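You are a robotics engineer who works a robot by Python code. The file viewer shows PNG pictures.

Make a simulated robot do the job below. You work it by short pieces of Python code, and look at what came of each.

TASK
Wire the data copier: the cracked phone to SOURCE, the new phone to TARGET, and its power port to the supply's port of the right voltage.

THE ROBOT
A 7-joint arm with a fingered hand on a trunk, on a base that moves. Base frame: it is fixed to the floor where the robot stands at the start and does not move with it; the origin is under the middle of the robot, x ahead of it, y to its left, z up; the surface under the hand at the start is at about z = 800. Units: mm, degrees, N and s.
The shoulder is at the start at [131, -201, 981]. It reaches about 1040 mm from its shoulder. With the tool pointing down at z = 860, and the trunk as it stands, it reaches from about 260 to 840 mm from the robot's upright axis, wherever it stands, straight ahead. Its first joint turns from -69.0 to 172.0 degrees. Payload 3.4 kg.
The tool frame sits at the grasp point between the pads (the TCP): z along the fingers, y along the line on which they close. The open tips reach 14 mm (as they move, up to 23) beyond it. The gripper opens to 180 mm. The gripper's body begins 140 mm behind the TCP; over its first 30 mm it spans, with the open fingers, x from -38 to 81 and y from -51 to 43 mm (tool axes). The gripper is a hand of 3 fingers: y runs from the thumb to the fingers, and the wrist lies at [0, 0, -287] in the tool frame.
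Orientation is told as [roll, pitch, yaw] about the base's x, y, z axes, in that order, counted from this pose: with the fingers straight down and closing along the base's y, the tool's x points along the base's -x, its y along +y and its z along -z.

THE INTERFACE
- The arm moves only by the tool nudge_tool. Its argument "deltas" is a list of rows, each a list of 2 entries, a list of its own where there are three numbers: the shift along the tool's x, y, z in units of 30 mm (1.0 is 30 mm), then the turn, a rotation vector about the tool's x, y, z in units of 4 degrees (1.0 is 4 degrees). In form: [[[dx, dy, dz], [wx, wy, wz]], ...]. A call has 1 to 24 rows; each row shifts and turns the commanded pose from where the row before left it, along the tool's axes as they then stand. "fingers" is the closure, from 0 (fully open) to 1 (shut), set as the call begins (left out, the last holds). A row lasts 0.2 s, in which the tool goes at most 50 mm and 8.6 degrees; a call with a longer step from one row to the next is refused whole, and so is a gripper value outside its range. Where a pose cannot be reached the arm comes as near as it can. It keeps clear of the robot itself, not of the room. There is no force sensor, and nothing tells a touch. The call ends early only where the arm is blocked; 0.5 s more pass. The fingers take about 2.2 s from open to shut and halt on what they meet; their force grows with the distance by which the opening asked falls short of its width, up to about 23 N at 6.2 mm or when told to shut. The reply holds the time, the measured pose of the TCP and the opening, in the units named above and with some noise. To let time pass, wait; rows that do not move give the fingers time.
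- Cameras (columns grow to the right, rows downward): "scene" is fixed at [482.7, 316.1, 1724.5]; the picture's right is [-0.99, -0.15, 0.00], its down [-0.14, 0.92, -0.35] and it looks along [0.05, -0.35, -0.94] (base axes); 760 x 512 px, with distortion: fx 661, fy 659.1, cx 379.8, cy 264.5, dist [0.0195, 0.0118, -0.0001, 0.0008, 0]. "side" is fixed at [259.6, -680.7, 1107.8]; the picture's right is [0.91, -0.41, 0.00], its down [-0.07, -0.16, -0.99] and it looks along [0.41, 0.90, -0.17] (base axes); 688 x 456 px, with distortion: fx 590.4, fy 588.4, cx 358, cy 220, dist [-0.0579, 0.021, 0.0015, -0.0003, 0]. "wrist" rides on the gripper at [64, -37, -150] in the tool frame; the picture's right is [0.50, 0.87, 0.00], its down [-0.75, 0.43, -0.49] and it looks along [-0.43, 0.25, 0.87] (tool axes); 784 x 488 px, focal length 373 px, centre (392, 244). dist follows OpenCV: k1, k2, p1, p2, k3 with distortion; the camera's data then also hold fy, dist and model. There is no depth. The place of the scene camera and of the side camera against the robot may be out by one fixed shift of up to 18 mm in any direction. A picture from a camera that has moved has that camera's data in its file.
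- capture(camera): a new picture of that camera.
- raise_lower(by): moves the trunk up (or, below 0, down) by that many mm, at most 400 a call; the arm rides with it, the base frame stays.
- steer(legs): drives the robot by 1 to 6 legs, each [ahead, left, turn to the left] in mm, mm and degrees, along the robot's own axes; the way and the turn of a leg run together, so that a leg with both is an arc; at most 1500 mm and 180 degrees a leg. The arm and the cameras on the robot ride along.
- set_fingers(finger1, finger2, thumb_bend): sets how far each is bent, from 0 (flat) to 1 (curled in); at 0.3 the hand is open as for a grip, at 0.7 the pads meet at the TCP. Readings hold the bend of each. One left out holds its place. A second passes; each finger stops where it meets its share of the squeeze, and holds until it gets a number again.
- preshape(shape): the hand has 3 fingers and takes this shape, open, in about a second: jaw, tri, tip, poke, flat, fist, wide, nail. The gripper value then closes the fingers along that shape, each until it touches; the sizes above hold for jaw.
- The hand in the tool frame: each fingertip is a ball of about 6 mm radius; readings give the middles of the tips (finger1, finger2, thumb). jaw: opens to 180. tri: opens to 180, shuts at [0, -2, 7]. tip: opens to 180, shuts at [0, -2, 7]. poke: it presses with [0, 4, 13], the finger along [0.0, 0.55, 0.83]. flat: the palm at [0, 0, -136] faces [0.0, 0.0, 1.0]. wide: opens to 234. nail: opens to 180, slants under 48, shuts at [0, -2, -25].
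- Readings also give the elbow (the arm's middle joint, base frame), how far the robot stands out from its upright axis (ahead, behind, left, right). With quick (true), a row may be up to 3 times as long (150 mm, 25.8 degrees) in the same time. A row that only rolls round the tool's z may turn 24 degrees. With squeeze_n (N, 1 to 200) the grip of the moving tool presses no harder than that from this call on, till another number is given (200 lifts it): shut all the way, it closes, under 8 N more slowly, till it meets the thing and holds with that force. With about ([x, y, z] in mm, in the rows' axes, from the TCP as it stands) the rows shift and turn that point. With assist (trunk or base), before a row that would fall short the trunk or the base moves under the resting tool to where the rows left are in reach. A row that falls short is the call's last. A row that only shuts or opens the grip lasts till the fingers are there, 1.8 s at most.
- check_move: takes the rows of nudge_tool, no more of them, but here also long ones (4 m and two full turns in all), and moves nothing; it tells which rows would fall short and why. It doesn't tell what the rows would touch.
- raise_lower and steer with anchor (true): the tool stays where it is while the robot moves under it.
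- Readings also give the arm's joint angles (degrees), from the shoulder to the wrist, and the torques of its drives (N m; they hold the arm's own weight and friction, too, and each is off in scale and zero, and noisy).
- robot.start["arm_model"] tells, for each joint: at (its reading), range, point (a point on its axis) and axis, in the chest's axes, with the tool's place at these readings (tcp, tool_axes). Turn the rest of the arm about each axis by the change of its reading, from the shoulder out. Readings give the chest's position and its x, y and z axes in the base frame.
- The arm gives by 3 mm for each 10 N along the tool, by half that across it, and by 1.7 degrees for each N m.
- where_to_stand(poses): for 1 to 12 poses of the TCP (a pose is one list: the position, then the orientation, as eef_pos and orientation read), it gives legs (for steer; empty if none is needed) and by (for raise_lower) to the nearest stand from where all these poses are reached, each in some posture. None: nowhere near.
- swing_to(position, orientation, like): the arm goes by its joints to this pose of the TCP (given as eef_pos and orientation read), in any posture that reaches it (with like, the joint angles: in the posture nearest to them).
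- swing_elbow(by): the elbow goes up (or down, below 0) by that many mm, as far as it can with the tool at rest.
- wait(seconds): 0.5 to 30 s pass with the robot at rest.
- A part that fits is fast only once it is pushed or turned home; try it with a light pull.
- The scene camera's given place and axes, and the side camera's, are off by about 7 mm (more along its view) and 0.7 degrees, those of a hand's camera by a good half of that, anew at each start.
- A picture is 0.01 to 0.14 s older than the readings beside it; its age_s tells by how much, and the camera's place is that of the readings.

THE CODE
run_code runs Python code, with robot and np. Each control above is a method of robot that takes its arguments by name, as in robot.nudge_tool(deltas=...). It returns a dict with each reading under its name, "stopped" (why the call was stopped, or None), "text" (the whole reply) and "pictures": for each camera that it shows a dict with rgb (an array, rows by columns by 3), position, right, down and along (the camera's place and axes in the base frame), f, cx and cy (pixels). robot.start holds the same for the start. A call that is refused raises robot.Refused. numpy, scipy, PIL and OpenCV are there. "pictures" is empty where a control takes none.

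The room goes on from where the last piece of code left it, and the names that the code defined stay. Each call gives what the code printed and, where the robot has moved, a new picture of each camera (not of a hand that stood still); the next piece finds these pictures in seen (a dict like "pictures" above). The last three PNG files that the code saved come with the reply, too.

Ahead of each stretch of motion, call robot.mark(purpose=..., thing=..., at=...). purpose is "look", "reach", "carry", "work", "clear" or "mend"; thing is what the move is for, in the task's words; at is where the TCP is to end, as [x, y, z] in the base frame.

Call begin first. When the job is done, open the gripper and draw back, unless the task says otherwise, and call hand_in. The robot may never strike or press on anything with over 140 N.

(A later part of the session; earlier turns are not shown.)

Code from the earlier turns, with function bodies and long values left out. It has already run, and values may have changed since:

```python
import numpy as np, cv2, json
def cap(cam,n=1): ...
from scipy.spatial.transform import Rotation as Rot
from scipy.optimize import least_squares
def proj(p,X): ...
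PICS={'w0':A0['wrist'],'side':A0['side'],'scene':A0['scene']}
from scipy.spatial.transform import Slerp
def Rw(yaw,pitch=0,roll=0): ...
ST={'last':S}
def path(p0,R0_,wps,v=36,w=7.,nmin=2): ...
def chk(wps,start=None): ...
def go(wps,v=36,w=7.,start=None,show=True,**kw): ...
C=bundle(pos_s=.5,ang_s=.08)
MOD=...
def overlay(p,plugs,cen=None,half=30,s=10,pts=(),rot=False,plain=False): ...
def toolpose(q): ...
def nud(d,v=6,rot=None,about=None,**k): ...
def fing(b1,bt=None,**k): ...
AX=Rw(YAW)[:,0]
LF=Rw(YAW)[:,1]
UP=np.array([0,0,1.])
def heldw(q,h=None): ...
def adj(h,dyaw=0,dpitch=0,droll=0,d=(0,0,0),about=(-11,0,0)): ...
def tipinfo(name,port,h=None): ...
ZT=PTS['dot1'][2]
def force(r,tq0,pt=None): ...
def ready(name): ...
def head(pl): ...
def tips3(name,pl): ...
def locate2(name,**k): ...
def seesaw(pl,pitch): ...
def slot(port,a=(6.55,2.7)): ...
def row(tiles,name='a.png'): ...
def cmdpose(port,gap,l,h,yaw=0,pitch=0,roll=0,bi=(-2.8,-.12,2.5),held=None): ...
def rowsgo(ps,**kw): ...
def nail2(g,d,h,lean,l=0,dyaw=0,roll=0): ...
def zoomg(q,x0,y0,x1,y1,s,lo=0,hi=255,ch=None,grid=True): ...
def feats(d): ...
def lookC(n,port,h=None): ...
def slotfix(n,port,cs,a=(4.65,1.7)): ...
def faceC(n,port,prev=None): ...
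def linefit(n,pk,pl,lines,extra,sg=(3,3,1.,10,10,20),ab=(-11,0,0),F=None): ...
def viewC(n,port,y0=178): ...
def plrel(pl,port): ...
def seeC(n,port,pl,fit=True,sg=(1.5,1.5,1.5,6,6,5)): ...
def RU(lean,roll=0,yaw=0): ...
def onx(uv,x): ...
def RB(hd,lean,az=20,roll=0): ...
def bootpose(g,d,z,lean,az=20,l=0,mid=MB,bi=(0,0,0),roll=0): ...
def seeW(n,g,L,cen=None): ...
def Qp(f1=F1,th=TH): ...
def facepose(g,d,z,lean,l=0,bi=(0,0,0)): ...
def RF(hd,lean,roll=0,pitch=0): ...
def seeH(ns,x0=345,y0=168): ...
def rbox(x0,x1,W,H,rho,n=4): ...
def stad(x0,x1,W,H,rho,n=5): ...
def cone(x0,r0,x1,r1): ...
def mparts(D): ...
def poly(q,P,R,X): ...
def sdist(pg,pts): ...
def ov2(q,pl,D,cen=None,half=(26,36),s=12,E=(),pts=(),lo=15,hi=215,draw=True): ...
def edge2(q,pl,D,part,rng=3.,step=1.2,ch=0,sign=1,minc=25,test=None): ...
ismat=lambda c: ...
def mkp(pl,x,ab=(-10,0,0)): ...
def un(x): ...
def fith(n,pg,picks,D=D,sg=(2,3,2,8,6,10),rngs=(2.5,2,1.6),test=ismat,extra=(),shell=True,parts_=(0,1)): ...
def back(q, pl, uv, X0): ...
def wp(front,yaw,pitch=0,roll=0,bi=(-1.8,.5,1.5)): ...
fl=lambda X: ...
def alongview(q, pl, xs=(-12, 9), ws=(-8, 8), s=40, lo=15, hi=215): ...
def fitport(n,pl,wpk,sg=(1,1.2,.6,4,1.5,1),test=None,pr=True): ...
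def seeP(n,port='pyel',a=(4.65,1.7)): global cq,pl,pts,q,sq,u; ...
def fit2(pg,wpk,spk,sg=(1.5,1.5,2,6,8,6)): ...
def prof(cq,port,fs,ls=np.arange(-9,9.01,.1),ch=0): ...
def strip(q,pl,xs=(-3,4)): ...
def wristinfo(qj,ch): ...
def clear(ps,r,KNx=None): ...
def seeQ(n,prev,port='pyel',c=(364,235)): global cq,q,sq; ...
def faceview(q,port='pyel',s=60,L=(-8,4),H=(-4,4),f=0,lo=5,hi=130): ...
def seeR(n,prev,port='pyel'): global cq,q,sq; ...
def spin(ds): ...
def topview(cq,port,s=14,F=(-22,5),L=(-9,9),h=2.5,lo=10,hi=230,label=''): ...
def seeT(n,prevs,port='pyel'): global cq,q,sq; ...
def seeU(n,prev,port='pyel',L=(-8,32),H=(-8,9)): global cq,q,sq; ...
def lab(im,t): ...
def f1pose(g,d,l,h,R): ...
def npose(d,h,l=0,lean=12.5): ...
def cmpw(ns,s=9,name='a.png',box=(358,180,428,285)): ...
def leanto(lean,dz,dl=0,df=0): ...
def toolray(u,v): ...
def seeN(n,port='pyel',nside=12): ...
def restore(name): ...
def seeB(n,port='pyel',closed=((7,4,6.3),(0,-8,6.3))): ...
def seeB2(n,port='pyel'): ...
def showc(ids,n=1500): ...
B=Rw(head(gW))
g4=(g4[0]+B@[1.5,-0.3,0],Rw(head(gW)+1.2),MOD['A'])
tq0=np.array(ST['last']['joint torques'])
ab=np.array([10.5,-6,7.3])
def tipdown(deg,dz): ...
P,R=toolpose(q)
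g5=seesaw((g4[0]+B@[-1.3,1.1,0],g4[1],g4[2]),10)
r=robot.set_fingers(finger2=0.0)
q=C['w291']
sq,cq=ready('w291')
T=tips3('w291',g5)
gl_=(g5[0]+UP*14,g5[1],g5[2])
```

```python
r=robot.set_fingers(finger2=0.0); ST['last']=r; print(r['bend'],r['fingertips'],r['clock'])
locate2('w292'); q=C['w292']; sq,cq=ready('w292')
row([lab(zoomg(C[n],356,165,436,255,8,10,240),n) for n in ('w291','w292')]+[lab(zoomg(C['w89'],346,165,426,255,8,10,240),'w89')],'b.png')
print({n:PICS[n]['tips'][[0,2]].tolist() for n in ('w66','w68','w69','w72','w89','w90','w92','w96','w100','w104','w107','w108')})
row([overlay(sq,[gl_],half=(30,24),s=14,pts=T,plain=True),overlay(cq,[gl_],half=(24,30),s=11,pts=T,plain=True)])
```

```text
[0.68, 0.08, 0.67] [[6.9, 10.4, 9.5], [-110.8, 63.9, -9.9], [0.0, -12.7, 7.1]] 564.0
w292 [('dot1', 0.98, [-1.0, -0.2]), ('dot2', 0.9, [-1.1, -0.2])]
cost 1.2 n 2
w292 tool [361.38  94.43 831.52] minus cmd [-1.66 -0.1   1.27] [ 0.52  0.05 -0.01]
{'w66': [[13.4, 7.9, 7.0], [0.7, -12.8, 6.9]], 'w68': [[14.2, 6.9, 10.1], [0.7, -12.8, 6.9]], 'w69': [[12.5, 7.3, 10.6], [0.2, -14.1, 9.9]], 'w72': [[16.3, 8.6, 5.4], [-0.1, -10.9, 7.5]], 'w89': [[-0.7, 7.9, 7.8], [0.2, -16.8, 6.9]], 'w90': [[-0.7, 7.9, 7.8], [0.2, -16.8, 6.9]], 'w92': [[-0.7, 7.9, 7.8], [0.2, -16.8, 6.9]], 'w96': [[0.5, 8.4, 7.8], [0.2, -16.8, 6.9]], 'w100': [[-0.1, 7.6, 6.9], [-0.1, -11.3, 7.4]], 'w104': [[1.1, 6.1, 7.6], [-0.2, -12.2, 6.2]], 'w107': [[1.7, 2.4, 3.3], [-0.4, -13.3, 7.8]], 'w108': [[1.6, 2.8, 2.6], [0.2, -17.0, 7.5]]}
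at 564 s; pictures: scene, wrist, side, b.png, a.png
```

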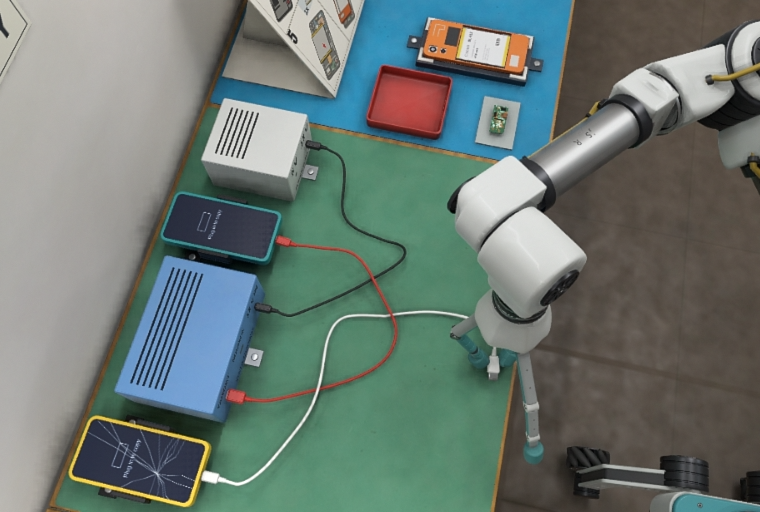

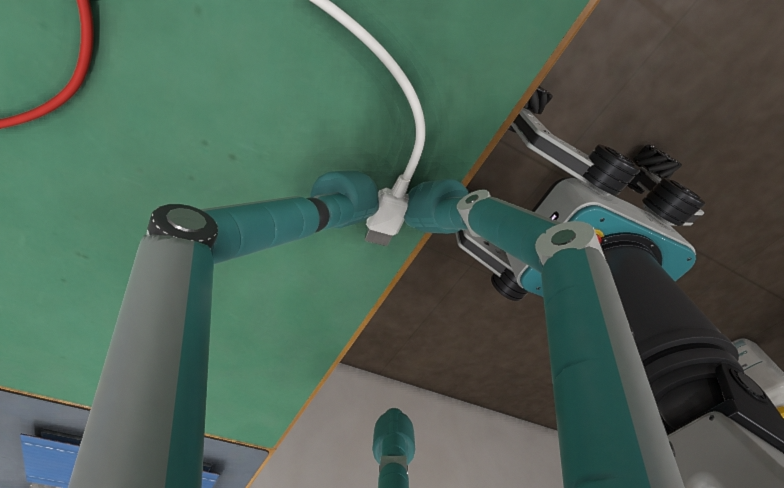

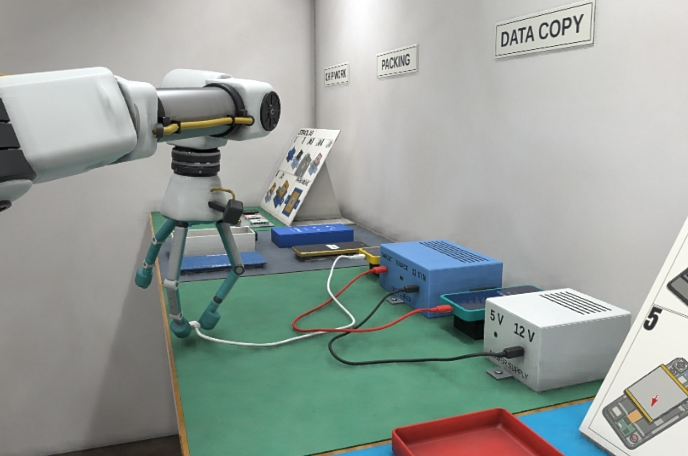

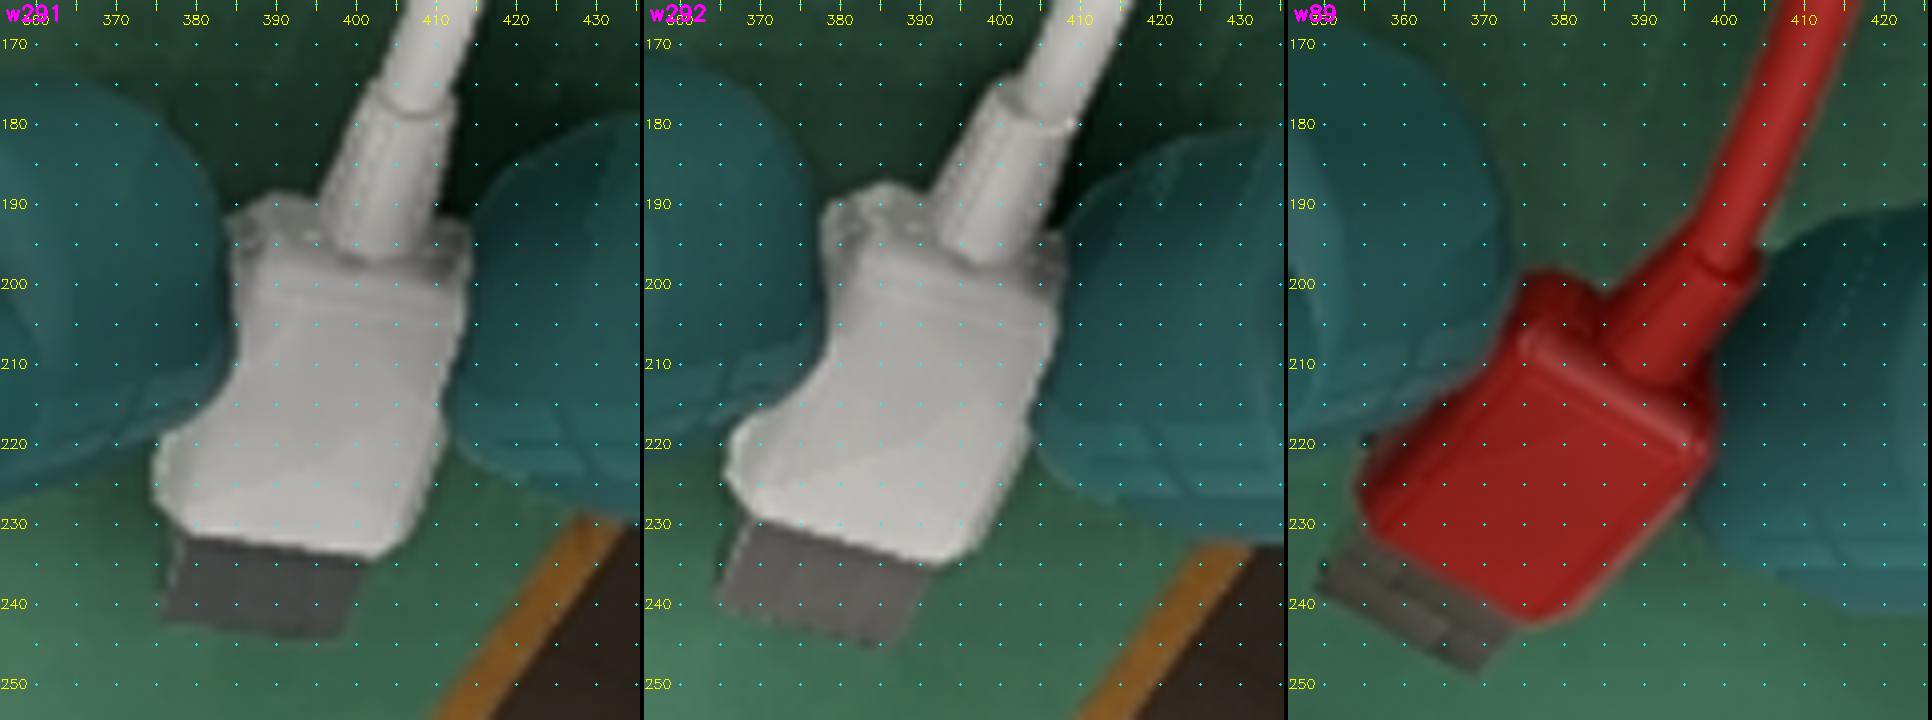

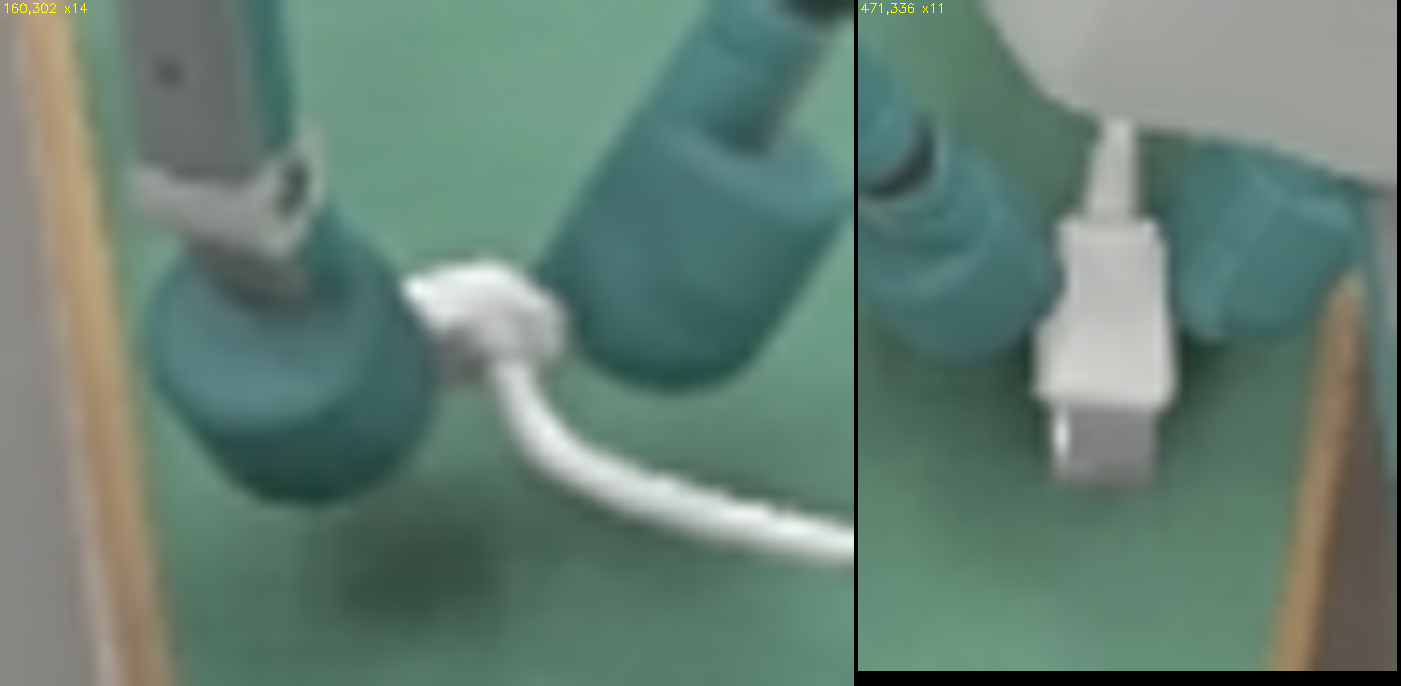

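```python
FA={'sR':(10.2,-5.8,2.1),'sL':(10.2,5.8,2.1),'fR':(-.3,-5.2,3.9),'fL':(-.3,5.2,3.9),'rR':(-18.6,-5.2,4.),'rL':(-18.6,5.2,4.),'b':(-32,0,0)}
def fitAW(n,pk,pl,sg=(4,4,1.2,20,15,20),extra=(),F=FA,sig={}):
    def f(x):
        P,R,_=adj(pl,x[3],x[4],x[5],x[:3],about=(-14,0,0)); r=[]
        for k,uv in pk.items(): r+=list((proj(C[n],P+R@np.array(F[k]))[0]-uv)/sig.get(k,.4 if k[0]=='s' else .7))
        for cam,pt,uv,s in extra: r+=list((proj(cam,P+R@np.array(pt,float))[0]-uv)/s)
        return np.r_[r,x/np.array(sg)]
    so=least_squares(f,np.zeros(6),loss='soft_l1'); x=so.x; p2=adj(pl,x[3],x[4],x[5],x[:3],about=(-14,0,0))
    print(n,'dx',x.round(1),'sd',np.sqrt(np.diag(np.linalg.inv(so.jac.T@so.jac))).round(1),'res',so.fun[:-6].round(1)); print('  P',p2[0],'ypr',Rot.from_matrix(p2[1]).as_euler('ZYX',degrees=True))
    P,R=toolpose(C[n]); T=P+PICS[n]['tips'][[0,2]]@R.T; print('  tips in plug',((T-p2[0])@p2[1]).round(1).tolist())
    h=(R.T@(p2[0]-P),R.T@p2[1],p2[2]); print('  in hand: axis',h[1][:,0].round(2),'left',h[1][:,1].round(2)); return h
def guess(n,yaw,pitch,roll):
    P,R=toolpose(C[n]); M=P+R@PICS[n]['tips'][[0,2]].mean(0); Rp=Rw(yaw,pitch,roll); return (M+Rp[:,0]*14,Rp,MOD['A'])
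HA1=fitAW('w291',{'sR':(375.9,242),'sL':(398,244.5),'fR':(378.8,231.1),'fL':(402.4,234.3),'rR':(388,201.8),'rL':(412.8,204.8),'b':(407.1,176.4)},guess('w291',102,12,8))
HA2=fitAW('w292',{'sR':(364.8,240.1),'sL':(387.5,245.5),'fR':(369.4,229.3),'fL':(393.0,235.3),'rR':(382.3,199.9),'rL':(406.3,206),'b':(404.4,177.4)},guess('w292',98,12,8))
H89=fitAW('w89',{'sR':(349.3,238.3),'sL':(368.8,248.6),'fR':(356.0,232.0),'fL':(376.5,242.3),'rR':(374.5,208.8),'rL':(395.8,222.3),'b':(400.8,196.5)},guess('w89',18,12,0))
pl=heldw(C['w292'],HA2)
row([overlay(q,[pl],half=(36,45),s=9),overlay(sq,[pl],half=(22,20),s=14),overlay(cq,[pl],half=(20,26),s=14)])
```

```text
w291 dx [ -0.6  -0.    0.   -0.2  -0.5 -12.6] sd [1.1 0.2 1.1 0.5 1.1 1.9] res [-0.7 -0.1  0.4  0.4  2.9 -0.7 -0.5 -1.5  1.1  1.5 -1.8  1.7 -0.1 -1.8]
  P [357.66 104.11 819.82] ypr [101.76  11.58  -4.65]
  tips in plug [[-13.5, 12.6, 0.2], [-13.3, -12.5, -0.3]]
  in hand: axis [-0.91  0.27  0.32] left [0.32 0.94 0.1 ]
w292 dx [-0.8 -1.4  0.6 -1.7 -1.8 -9.1] sd [1.2 0.2 1.2 0.5 1.3 1.9] res [ 0.5  0.1 -0.5  0.3  3.2 -0.7 -0.7 -1.7  0.8  1.6 -1.5  1.5 -0.1 -3.2]
  P [361.91 105.01 820.85] ypr [96.01 10.43 -1.47]
  tips in plug [[-14.0, 13.6, -1.1], [-12.4, -10.5, 0.3]]
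  in hand: axis [-0.94  0.18  0.29] left [0.21 0.98 0.06]
w89 dx [3.3 1.  0.3 2.3 4.6 4.7] sd [1.2 0.5 1.1 0.5 1.  1.7] res [-0.4  0.1  0.3  0.2  2.5 -0.7 -0.4 -1.3  0.1  4.5 -2.2  0.9  0.5 -2.3]
  P [646.53 271.83 824.85] ypr [20.4  16.6   5.21]
  tips in plug [[-17.2, 11.4, -0.7], [-17.4, -13.3, -0.2]]
  in hand: axis [-0.91 -0.04  0.42] left [-0.04  1.    0.01]
at 564 s; pictures: a.png
```

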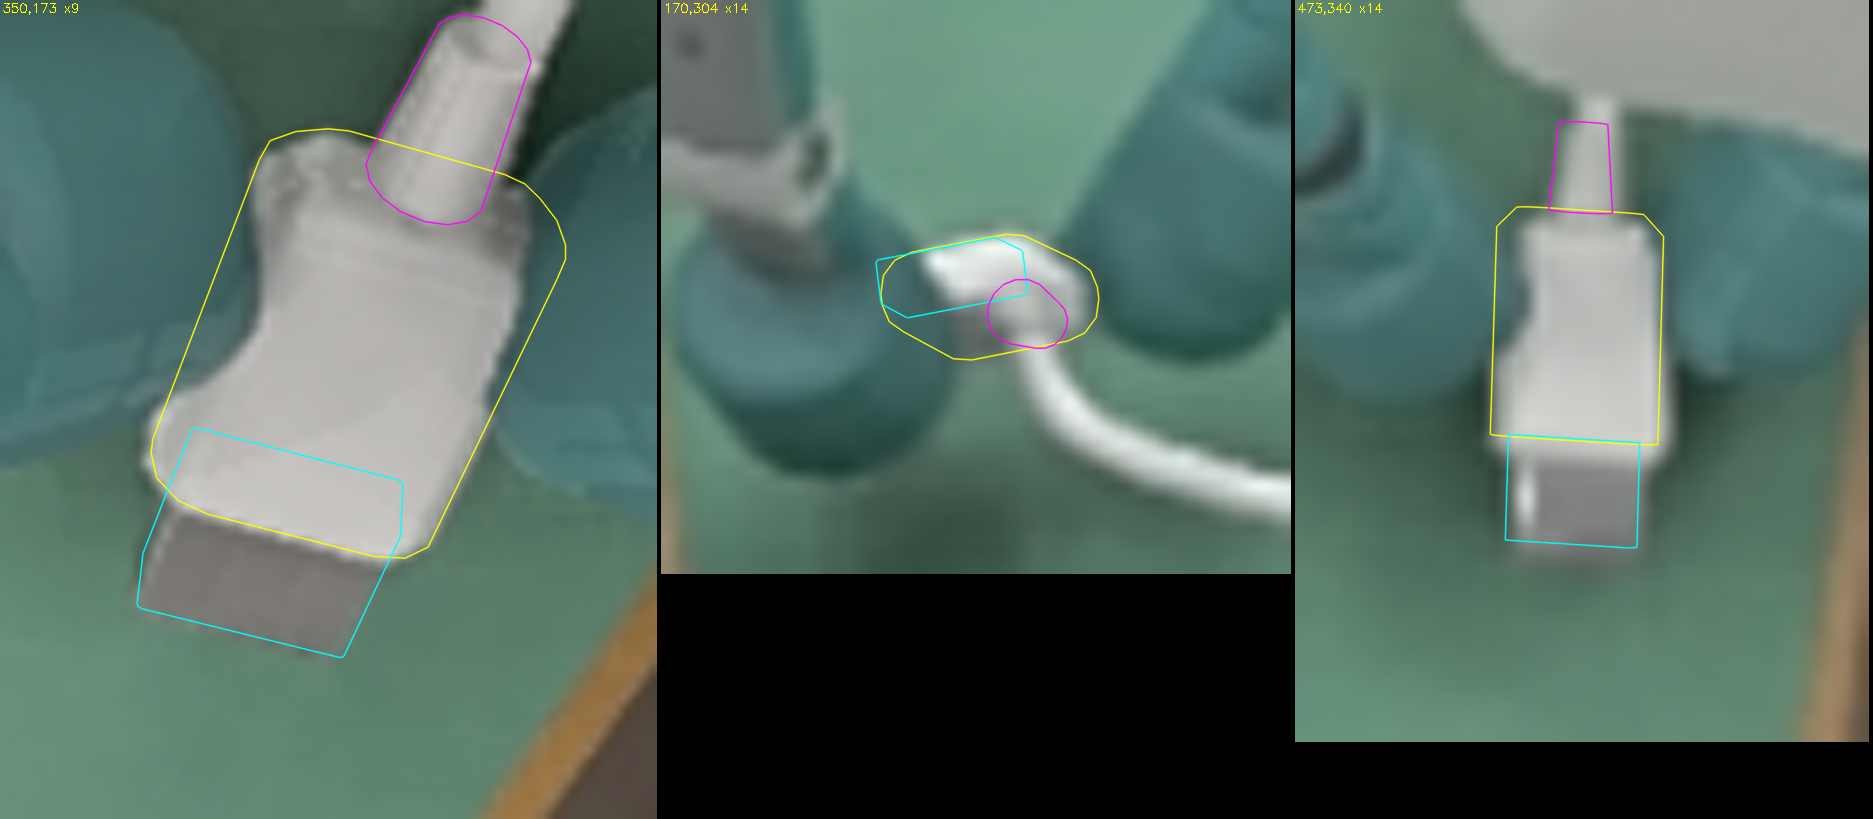

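```python
HELD=(HA2[0]+np.array([-2.5,-4.5,0]),HA2[1],MOD['A'])
ax=np.array([-0.95,0.04,0.31]); ax/=np.linalg.norm(ax); lf=np.cross([0,0,-1.],ax)*1; lf/=np.linalg.norm(lf)
Rh=np.c_[ax,lf,np.cross(ax,lf)]; print(Rh.round(2))
HELD=(np.array([1.0,-3.5,8.])+ax*13.3,Rh,MOD['A']); print(HELD[0],HA2[0],H89[0])
bi=(-1.6,0,1.8)
fin=cmdpose('psrc',14,0,1.5,pitch=-1,bi=bi)
P,R=ST['cmd']; sl=Slerp([0,1],Rot.from_matrix([R,fin[1]]))
wps=[(np.array([400,112,850.]),sl(.2).as_matrix()),(np.array([520,138,858.]),sl(.72).as_matrix()),(fin[0]-AX*45+UP*4+LF*2,sl(.98).as_matrix()),fin]
f2=np.array([-120,69,-16.]); pp_=path(P,R,wps,19,4.6); print(len(pp_))
for p_,R_ in pp_[::2]+pp_[-1:]: print((p_+R_@HELD[0]).round(0),(p_+R_@f2).round(0),(p_+R_@[0,-59,-72]).round(0),round(head((0,R_@HELD[1]))))
c=chk(wps+[cmdpose('psrc',-20,0,0,bi=bi)],ST['cmd']); print(clear(wps+[cmdpose('psrc',-20,0,0,bi=bi)],ST['last']))
```

```text
[[-0.95  0.04 -0.31]
 [ 0.04  1.    0.01]
 [ 0.31  0.   -0.95]]
[-11.63  -2.97  12.12] [-9.39 -0.21 11.75] [-16.15  -4.2   14.27]
24
[370. 109. 821.] [313. 221. 864.] [428.  82. 901.] 86
[387. 116. 832.] [346. 235. 875.] [439.  81. 912.] 78
[408. 123. 840.] [385. 247. 883.] [452.  79. 920.] 69
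[430. 128. 843.] [425. 253. 888.] [465.  77. 924.] 60
[453. 132. 845.] [466. 256. 892.] [477.  75. 926.] 51
[476. 135. 847.] [507. 255. 896.] [489.  75. 928.] 42
[501. 138. 848.] [549. 251. 900.] [502.  75. 929.] 33
[528. 140. 849.] [592. 243. 903.] [518.  76. 928.] 24
[561. 142. 849.] [639. 233. 905.] [539.  80. 927.] 15
[600. 143. 846.] [690. 221. 906.] [567.  85. 923.] 6
[639. 142. 844.] [737. 207. 906.] [597.  88. 919.] -2
[671. 139. 841.] [771. 201. 904.] [628.  85. 916.] -3
[678. 137. 840.] [778. 199. 903.] [634.  84. 915.] -3
every row is in reach
fingertips at the last pose, as now bent (base frame): [[694.0, 150.0, 838.0], [806.0, 192.0, 893.0], [698.0, 127.0, 842.0]]
[([151.0, 52.0, -111.0, 101.0, -64.0, 87.0, 69.0], [432.0, 32.0, 1136.0]), ([152.0, 41.0, -116.0, 89.0, -69.0, 77.0, 113.0], [486.0, 72.0, 1148.0]), ([148.0, 29.0, -120.0, 71.0, -71.0, 74.0, 130.0], [557.0, 101.0, 1142.0]), ([145.0, 24.0, -120.0, 60.0, -69.0, 74.0, 126.0], [595.0, 95.0, 1137.0]), ([141.0, 20.0, -119.0, 47.0, -67.0, 76.0, 119.0], [627.0, 89.0, 1134.0])]
at 564 s; pictures: scene, wrist, side
```

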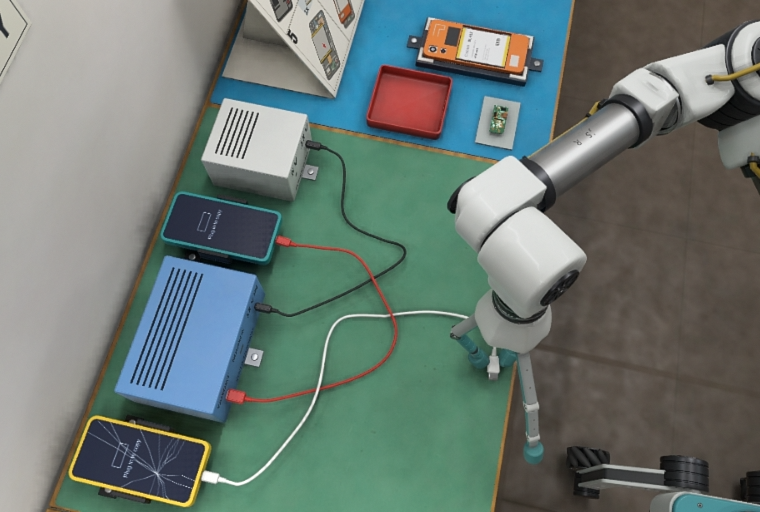

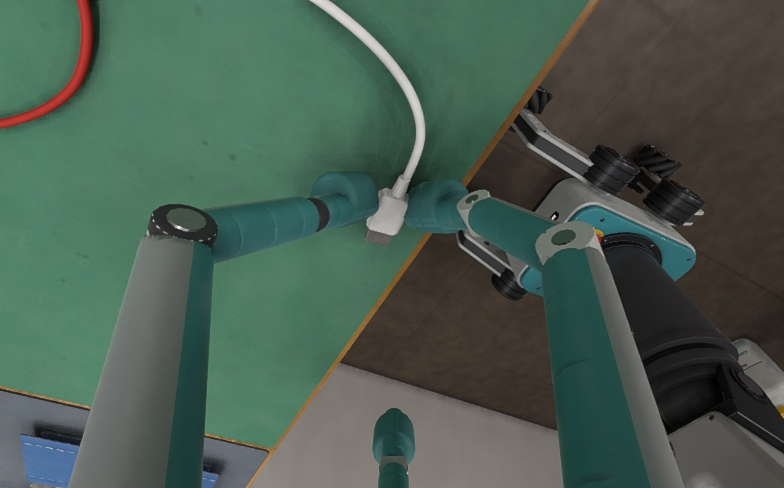

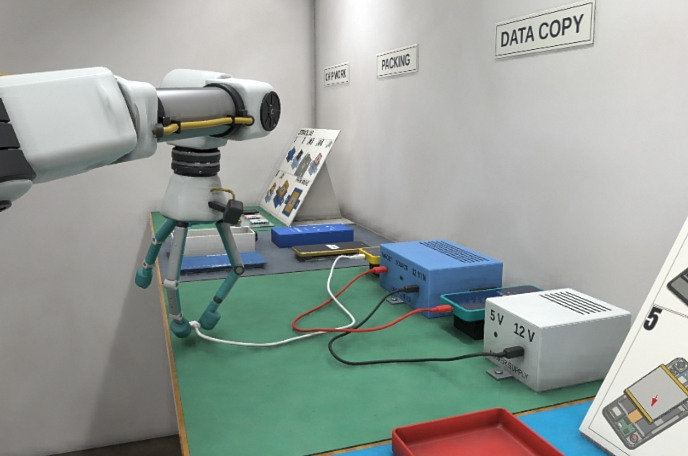

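```python
fin=cmdpose('psrc',20,0.5,2.0,pitch=-1,bi=bi)
sl=Slerp([0,1],Rot.from_matrix([R,fin[1]]))
wps=[(np.array([400,112,848.]),sl(.2).as_matrix()),(np.array([520,138,856.]),sl(.72).as_matrix()),(fin[0]-AX*42+UP*3+LF*2,sl(.98).as_matrix()),fin]
robot.mark(purpose='carry',thing='big plug of the white cable to SOURCE',at=fin[0].round(0).tolist())
r=go(wps,v=19,w=4.6); tq0=np.array(r['joint torques'])
locate2('w293'); q=C['w293']; sq,cq=ready('w293'); tipinfo('w293','psrc'); pl=heldw(q); pts=slot('psrc',(6.55,2.7))
row([zoomg(q,335,165,425,280,9,10,240),overlay(q,[pl],cen=(380,222),half=(45,57),s=9,pts=pts)])
row([overlay(sq,[pl],half=(30,22),s=16,pts=pts),topview(cq,'psrc',s=12,F=(-65,5),L=(-16,16))],'b.png')
```

```text
rows 24 err [ 0.05 -1.05  2.06] [ 0.44 -0.01 -0.2 ]
{'stopped': None, 'clock': 569.3, 'eef_pos': [657.3, 141.6, 850.4], 'orientation': [1.3, -19.0, -6.3], 'bend': [0.67, 0.07, 0.67], 'fingertips': [[7.1, 10.8, 9.0], [-112.6, 65.0, -10.4], [0.0, -12.7, 7.1]], 'joint angles': [143.8, 25.8, -117.6, 61.4, -71.4, 74.6, 126.8], 'joint torques': [25.85, -1.62, 7.35, -4.72, 0.42, -0.27, -0.03], 'elbow': [268.5, -59.2, 1117.0]}
w293 [('psrc', 0.96, [-2.9, 1.5]), ('cCE', 0.97, [-0.5, 1.3]), ('cDA', 0.94, [-0.8, 1.8]), ('cET', 0.96, [-1.0, 1.5]), ('cAR', 0.93, [-1.3, 1.5])]
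cost 46.3 n 5
w293 tool [656.13 142.56 849.96] minus cmd [-1.12 -0.09  1.62] [ 0.45  0.02 -0.01]
tip: gap 19.52 left 0.49 up 1.78 ypr [-0.02 -0.95  0.45]
at 569 s; pictures: scene, wrist, side, a.png, b.png
```

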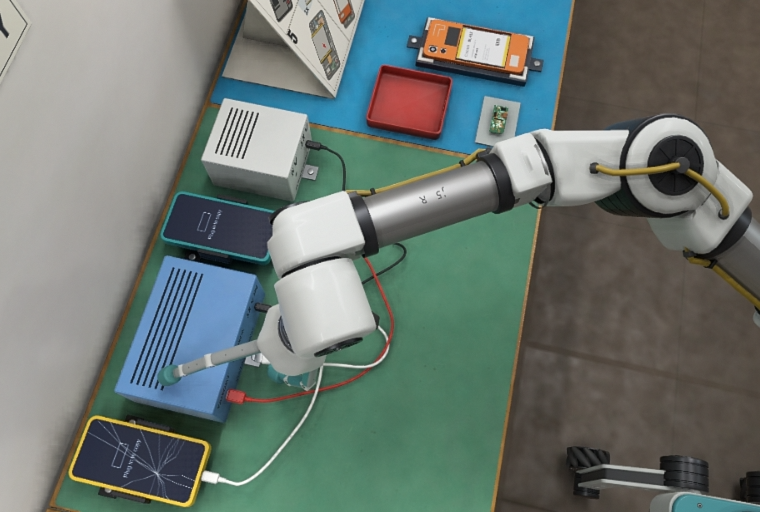

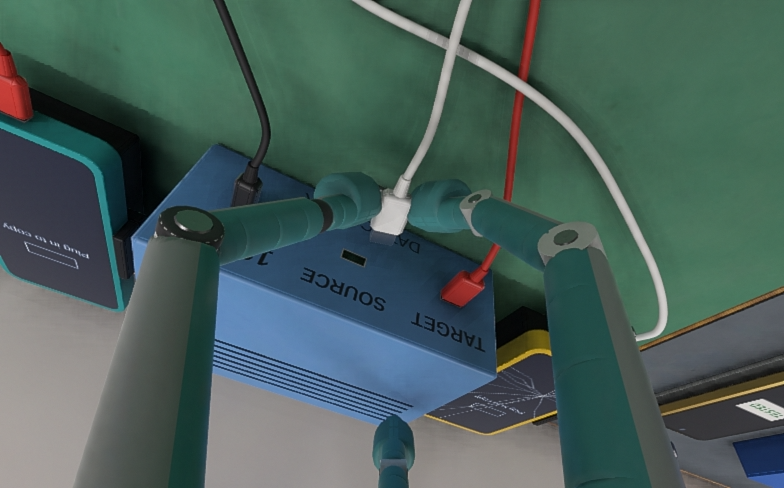

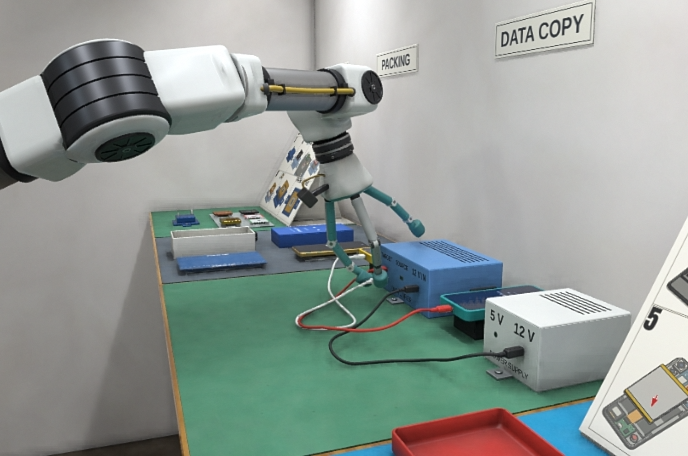

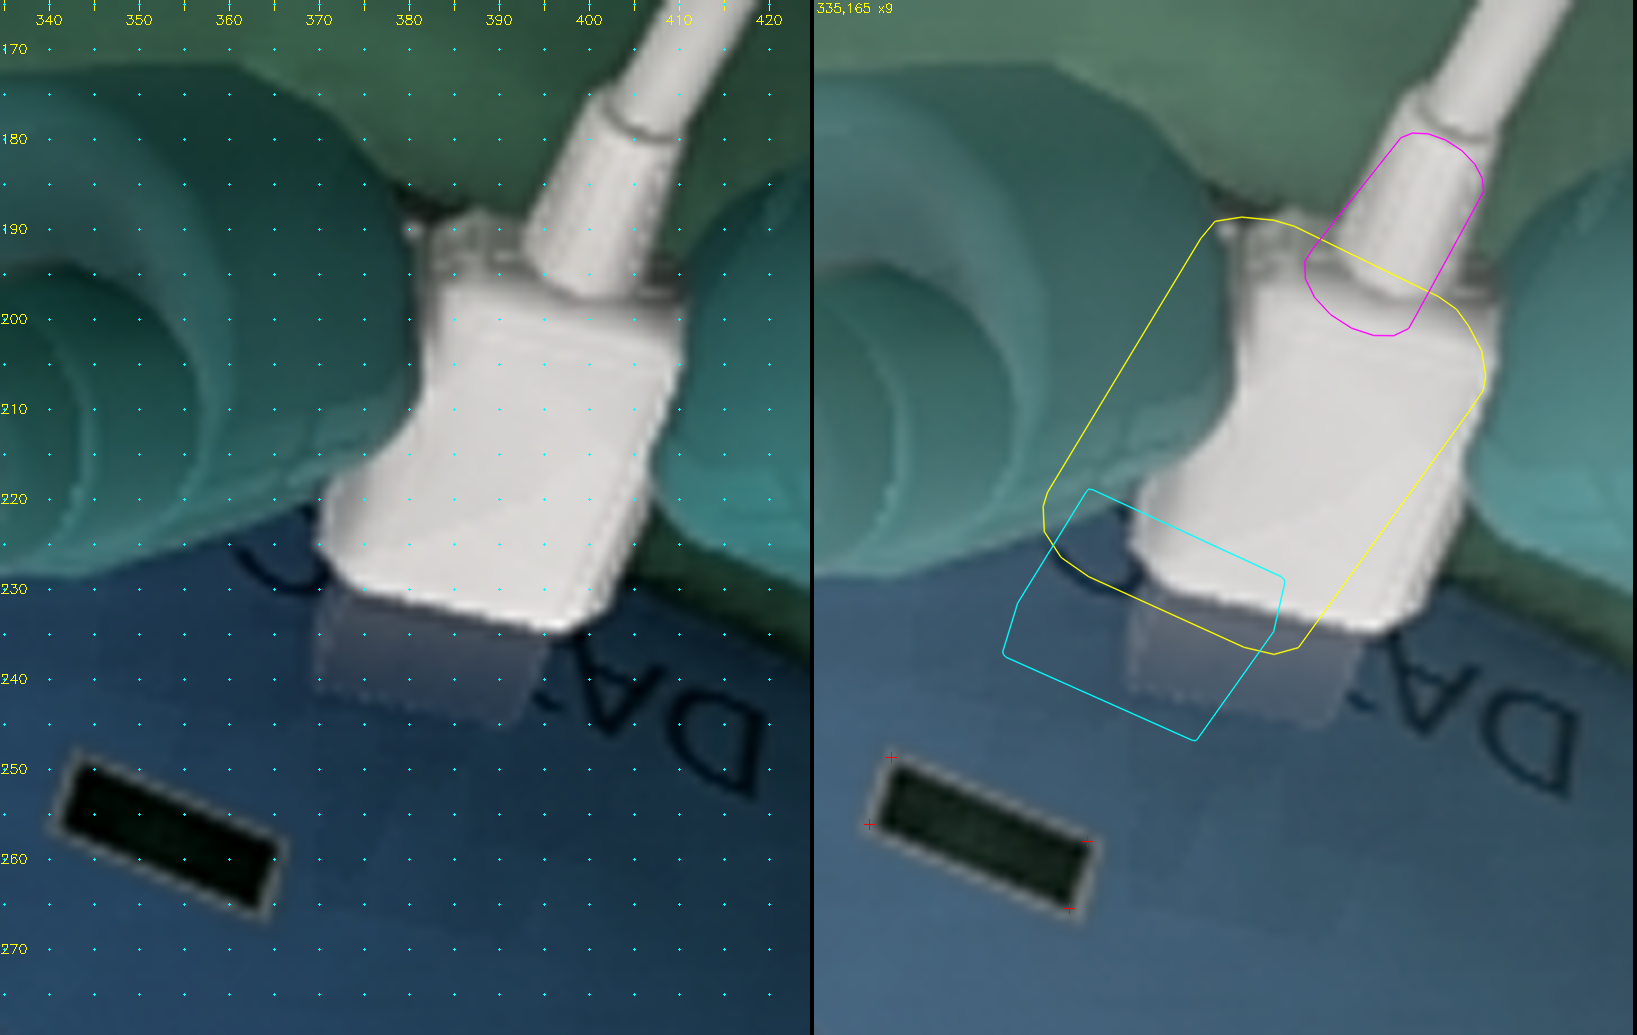

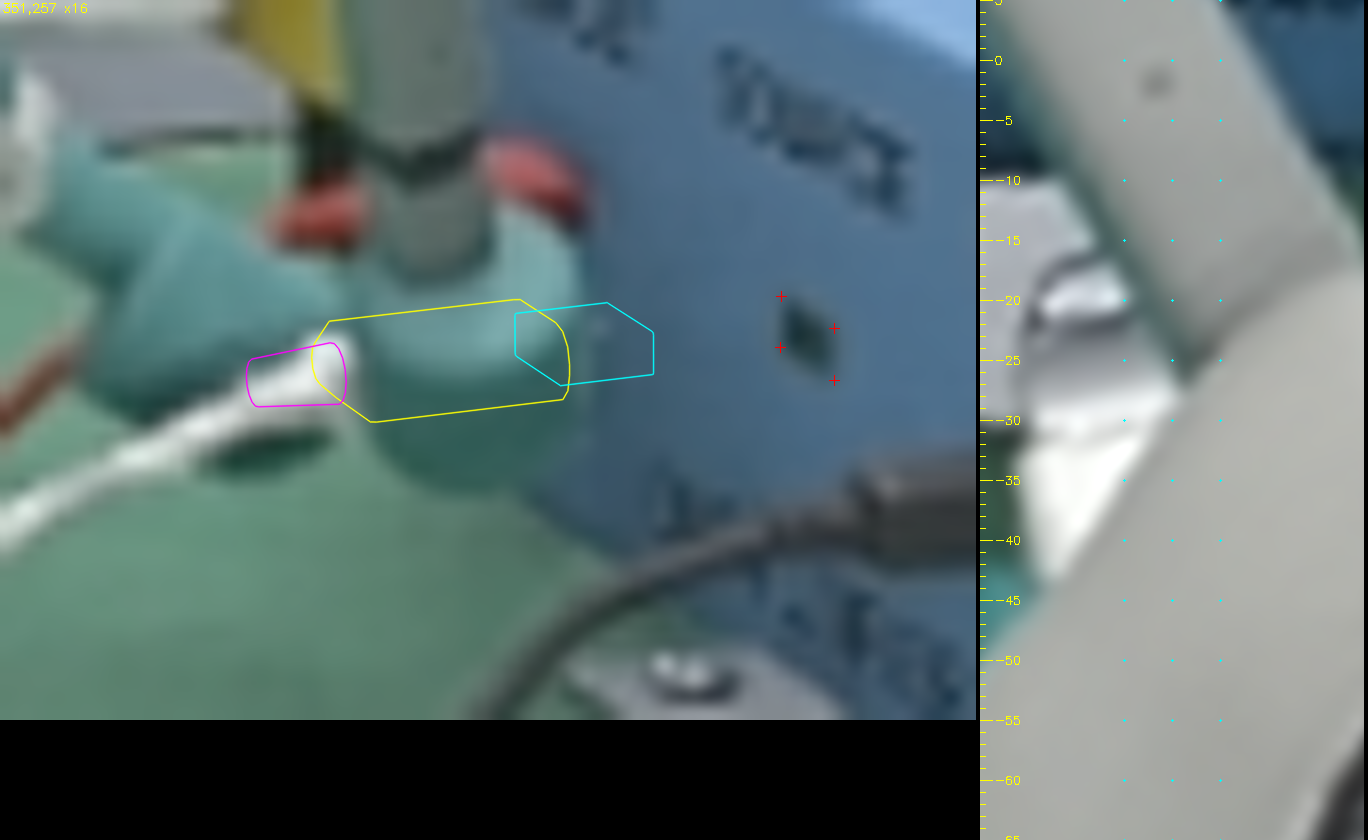

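```python
SA=(6.55,2.7)
slotfix('w293','psrc',[(344.0,249.6),(365.8,259.0),(341.4,256.4),(363.3,265.8)],a=SA)
pk={'sR':(369.5,240.8),'sL':(390.8,245.4),'fR':(374.3,230.2),'fL':(397.3,234.7),'rR':(384.5,200.8),'rL':(409,205.5),'b':(405.5,177.3)}
HA3=fitAW('w293',pk,heldw(C['w293'],HA2),sg=(3,3,1.,15,10,10)); tipinfo('w293','psrc',HA3)
pl=heldw(q,HA3)
row([overlay(q,[pl],cen=(380,222),half=(42,52),s=9,pts=pts),overlay(sq,[pl],half=(22,16),s=16,pts=pts),overlay(cq,[pl],half=(16,16),s=14,pts=pts)])
u=proj(sq,pl[0])[0].astype(int)
row([zoomg(sq,u[0]-6,u[1]-8,u[0]+22,u[1]+8,34,50,150),faceview(q,'psrc',s=28,L=(-10,24),H=(-18,6),lo=5,hi=130)],'b.png')
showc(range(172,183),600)
```

```text
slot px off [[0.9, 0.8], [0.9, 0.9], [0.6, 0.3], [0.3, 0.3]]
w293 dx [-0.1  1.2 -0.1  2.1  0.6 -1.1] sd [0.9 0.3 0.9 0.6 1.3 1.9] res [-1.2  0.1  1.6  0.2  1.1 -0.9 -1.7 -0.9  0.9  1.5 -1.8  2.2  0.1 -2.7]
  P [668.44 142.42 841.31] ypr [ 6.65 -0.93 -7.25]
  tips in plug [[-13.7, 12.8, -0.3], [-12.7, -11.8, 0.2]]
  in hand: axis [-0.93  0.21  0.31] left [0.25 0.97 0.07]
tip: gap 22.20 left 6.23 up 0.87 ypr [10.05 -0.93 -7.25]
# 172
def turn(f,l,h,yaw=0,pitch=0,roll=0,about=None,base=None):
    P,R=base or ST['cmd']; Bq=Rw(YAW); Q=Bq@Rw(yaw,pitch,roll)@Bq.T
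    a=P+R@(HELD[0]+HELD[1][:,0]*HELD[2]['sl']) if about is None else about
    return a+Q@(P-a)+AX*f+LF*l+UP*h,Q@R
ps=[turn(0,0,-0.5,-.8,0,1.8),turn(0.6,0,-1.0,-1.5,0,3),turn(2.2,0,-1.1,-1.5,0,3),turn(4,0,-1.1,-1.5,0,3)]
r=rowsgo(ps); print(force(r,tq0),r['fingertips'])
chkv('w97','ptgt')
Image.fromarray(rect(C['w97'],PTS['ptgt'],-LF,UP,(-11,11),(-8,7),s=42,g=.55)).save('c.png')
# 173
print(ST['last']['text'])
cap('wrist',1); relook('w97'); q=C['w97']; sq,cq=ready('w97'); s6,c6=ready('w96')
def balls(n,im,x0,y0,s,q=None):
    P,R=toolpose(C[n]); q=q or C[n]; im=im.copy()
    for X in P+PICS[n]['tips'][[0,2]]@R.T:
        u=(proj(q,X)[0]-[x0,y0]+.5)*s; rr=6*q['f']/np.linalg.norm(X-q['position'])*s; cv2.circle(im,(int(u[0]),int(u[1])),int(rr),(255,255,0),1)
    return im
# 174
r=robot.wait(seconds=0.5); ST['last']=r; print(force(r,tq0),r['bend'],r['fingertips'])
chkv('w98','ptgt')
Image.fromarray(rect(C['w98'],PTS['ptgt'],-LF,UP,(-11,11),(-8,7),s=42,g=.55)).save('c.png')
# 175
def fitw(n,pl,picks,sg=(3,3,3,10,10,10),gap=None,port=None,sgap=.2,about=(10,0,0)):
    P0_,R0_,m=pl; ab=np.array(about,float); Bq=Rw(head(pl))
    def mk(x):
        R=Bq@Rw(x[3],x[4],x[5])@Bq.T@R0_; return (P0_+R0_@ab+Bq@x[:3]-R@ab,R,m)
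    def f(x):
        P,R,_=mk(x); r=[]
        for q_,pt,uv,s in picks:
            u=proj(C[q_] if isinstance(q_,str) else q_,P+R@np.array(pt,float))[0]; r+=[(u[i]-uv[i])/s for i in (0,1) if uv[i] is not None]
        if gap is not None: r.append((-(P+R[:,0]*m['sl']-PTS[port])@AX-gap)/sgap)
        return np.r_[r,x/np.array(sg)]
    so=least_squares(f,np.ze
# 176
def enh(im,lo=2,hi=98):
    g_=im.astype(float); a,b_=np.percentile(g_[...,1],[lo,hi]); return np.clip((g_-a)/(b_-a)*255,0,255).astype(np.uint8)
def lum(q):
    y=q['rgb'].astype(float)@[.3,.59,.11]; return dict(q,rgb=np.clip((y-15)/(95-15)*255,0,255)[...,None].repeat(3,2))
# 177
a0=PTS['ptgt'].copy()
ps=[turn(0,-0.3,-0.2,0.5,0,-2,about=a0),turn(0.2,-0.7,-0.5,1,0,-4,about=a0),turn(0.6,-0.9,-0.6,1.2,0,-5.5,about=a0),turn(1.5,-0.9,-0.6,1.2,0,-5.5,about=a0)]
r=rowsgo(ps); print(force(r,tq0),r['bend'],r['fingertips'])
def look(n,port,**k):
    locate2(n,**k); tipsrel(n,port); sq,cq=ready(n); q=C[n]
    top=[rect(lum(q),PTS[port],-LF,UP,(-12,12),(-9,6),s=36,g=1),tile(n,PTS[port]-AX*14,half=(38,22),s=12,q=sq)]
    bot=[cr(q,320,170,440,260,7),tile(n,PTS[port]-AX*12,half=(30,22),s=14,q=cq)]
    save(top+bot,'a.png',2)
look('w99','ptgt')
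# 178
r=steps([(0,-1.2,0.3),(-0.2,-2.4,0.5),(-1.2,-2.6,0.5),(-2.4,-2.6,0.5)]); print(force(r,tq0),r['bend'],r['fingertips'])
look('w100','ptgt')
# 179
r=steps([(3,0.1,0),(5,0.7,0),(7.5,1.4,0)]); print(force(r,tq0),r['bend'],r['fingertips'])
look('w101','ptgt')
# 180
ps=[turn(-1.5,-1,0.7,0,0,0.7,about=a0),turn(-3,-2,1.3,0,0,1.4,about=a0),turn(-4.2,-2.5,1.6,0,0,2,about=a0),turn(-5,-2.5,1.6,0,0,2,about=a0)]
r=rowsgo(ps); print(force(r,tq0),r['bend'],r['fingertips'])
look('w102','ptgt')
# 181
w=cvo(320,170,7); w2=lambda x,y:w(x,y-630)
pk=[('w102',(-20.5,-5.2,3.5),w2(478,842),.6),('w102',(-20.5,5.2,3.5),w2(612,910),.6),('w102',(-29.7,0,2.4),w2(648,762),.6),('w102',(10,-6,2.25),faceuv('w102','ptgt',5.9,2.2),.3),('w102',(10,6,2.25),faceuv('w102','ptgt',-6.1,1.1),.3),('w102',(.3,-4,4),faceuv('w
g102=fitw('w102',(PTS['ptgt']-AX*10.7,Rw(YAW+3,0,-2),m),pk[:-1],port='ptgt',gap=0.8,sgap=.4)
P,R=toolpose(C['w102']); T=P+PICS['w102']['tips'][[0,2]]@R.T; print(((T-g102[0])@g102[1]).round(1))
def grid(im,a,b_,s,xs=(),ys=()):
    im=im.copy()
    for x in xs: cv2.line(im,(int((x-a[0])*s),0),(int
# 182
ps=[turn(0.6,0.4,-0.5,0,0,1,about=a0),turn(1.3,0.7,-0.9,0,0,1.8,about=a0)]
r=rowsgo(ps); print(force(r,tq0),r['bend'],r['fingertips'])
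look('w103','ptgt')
at 569 s; pictures: a.png, b.png
```

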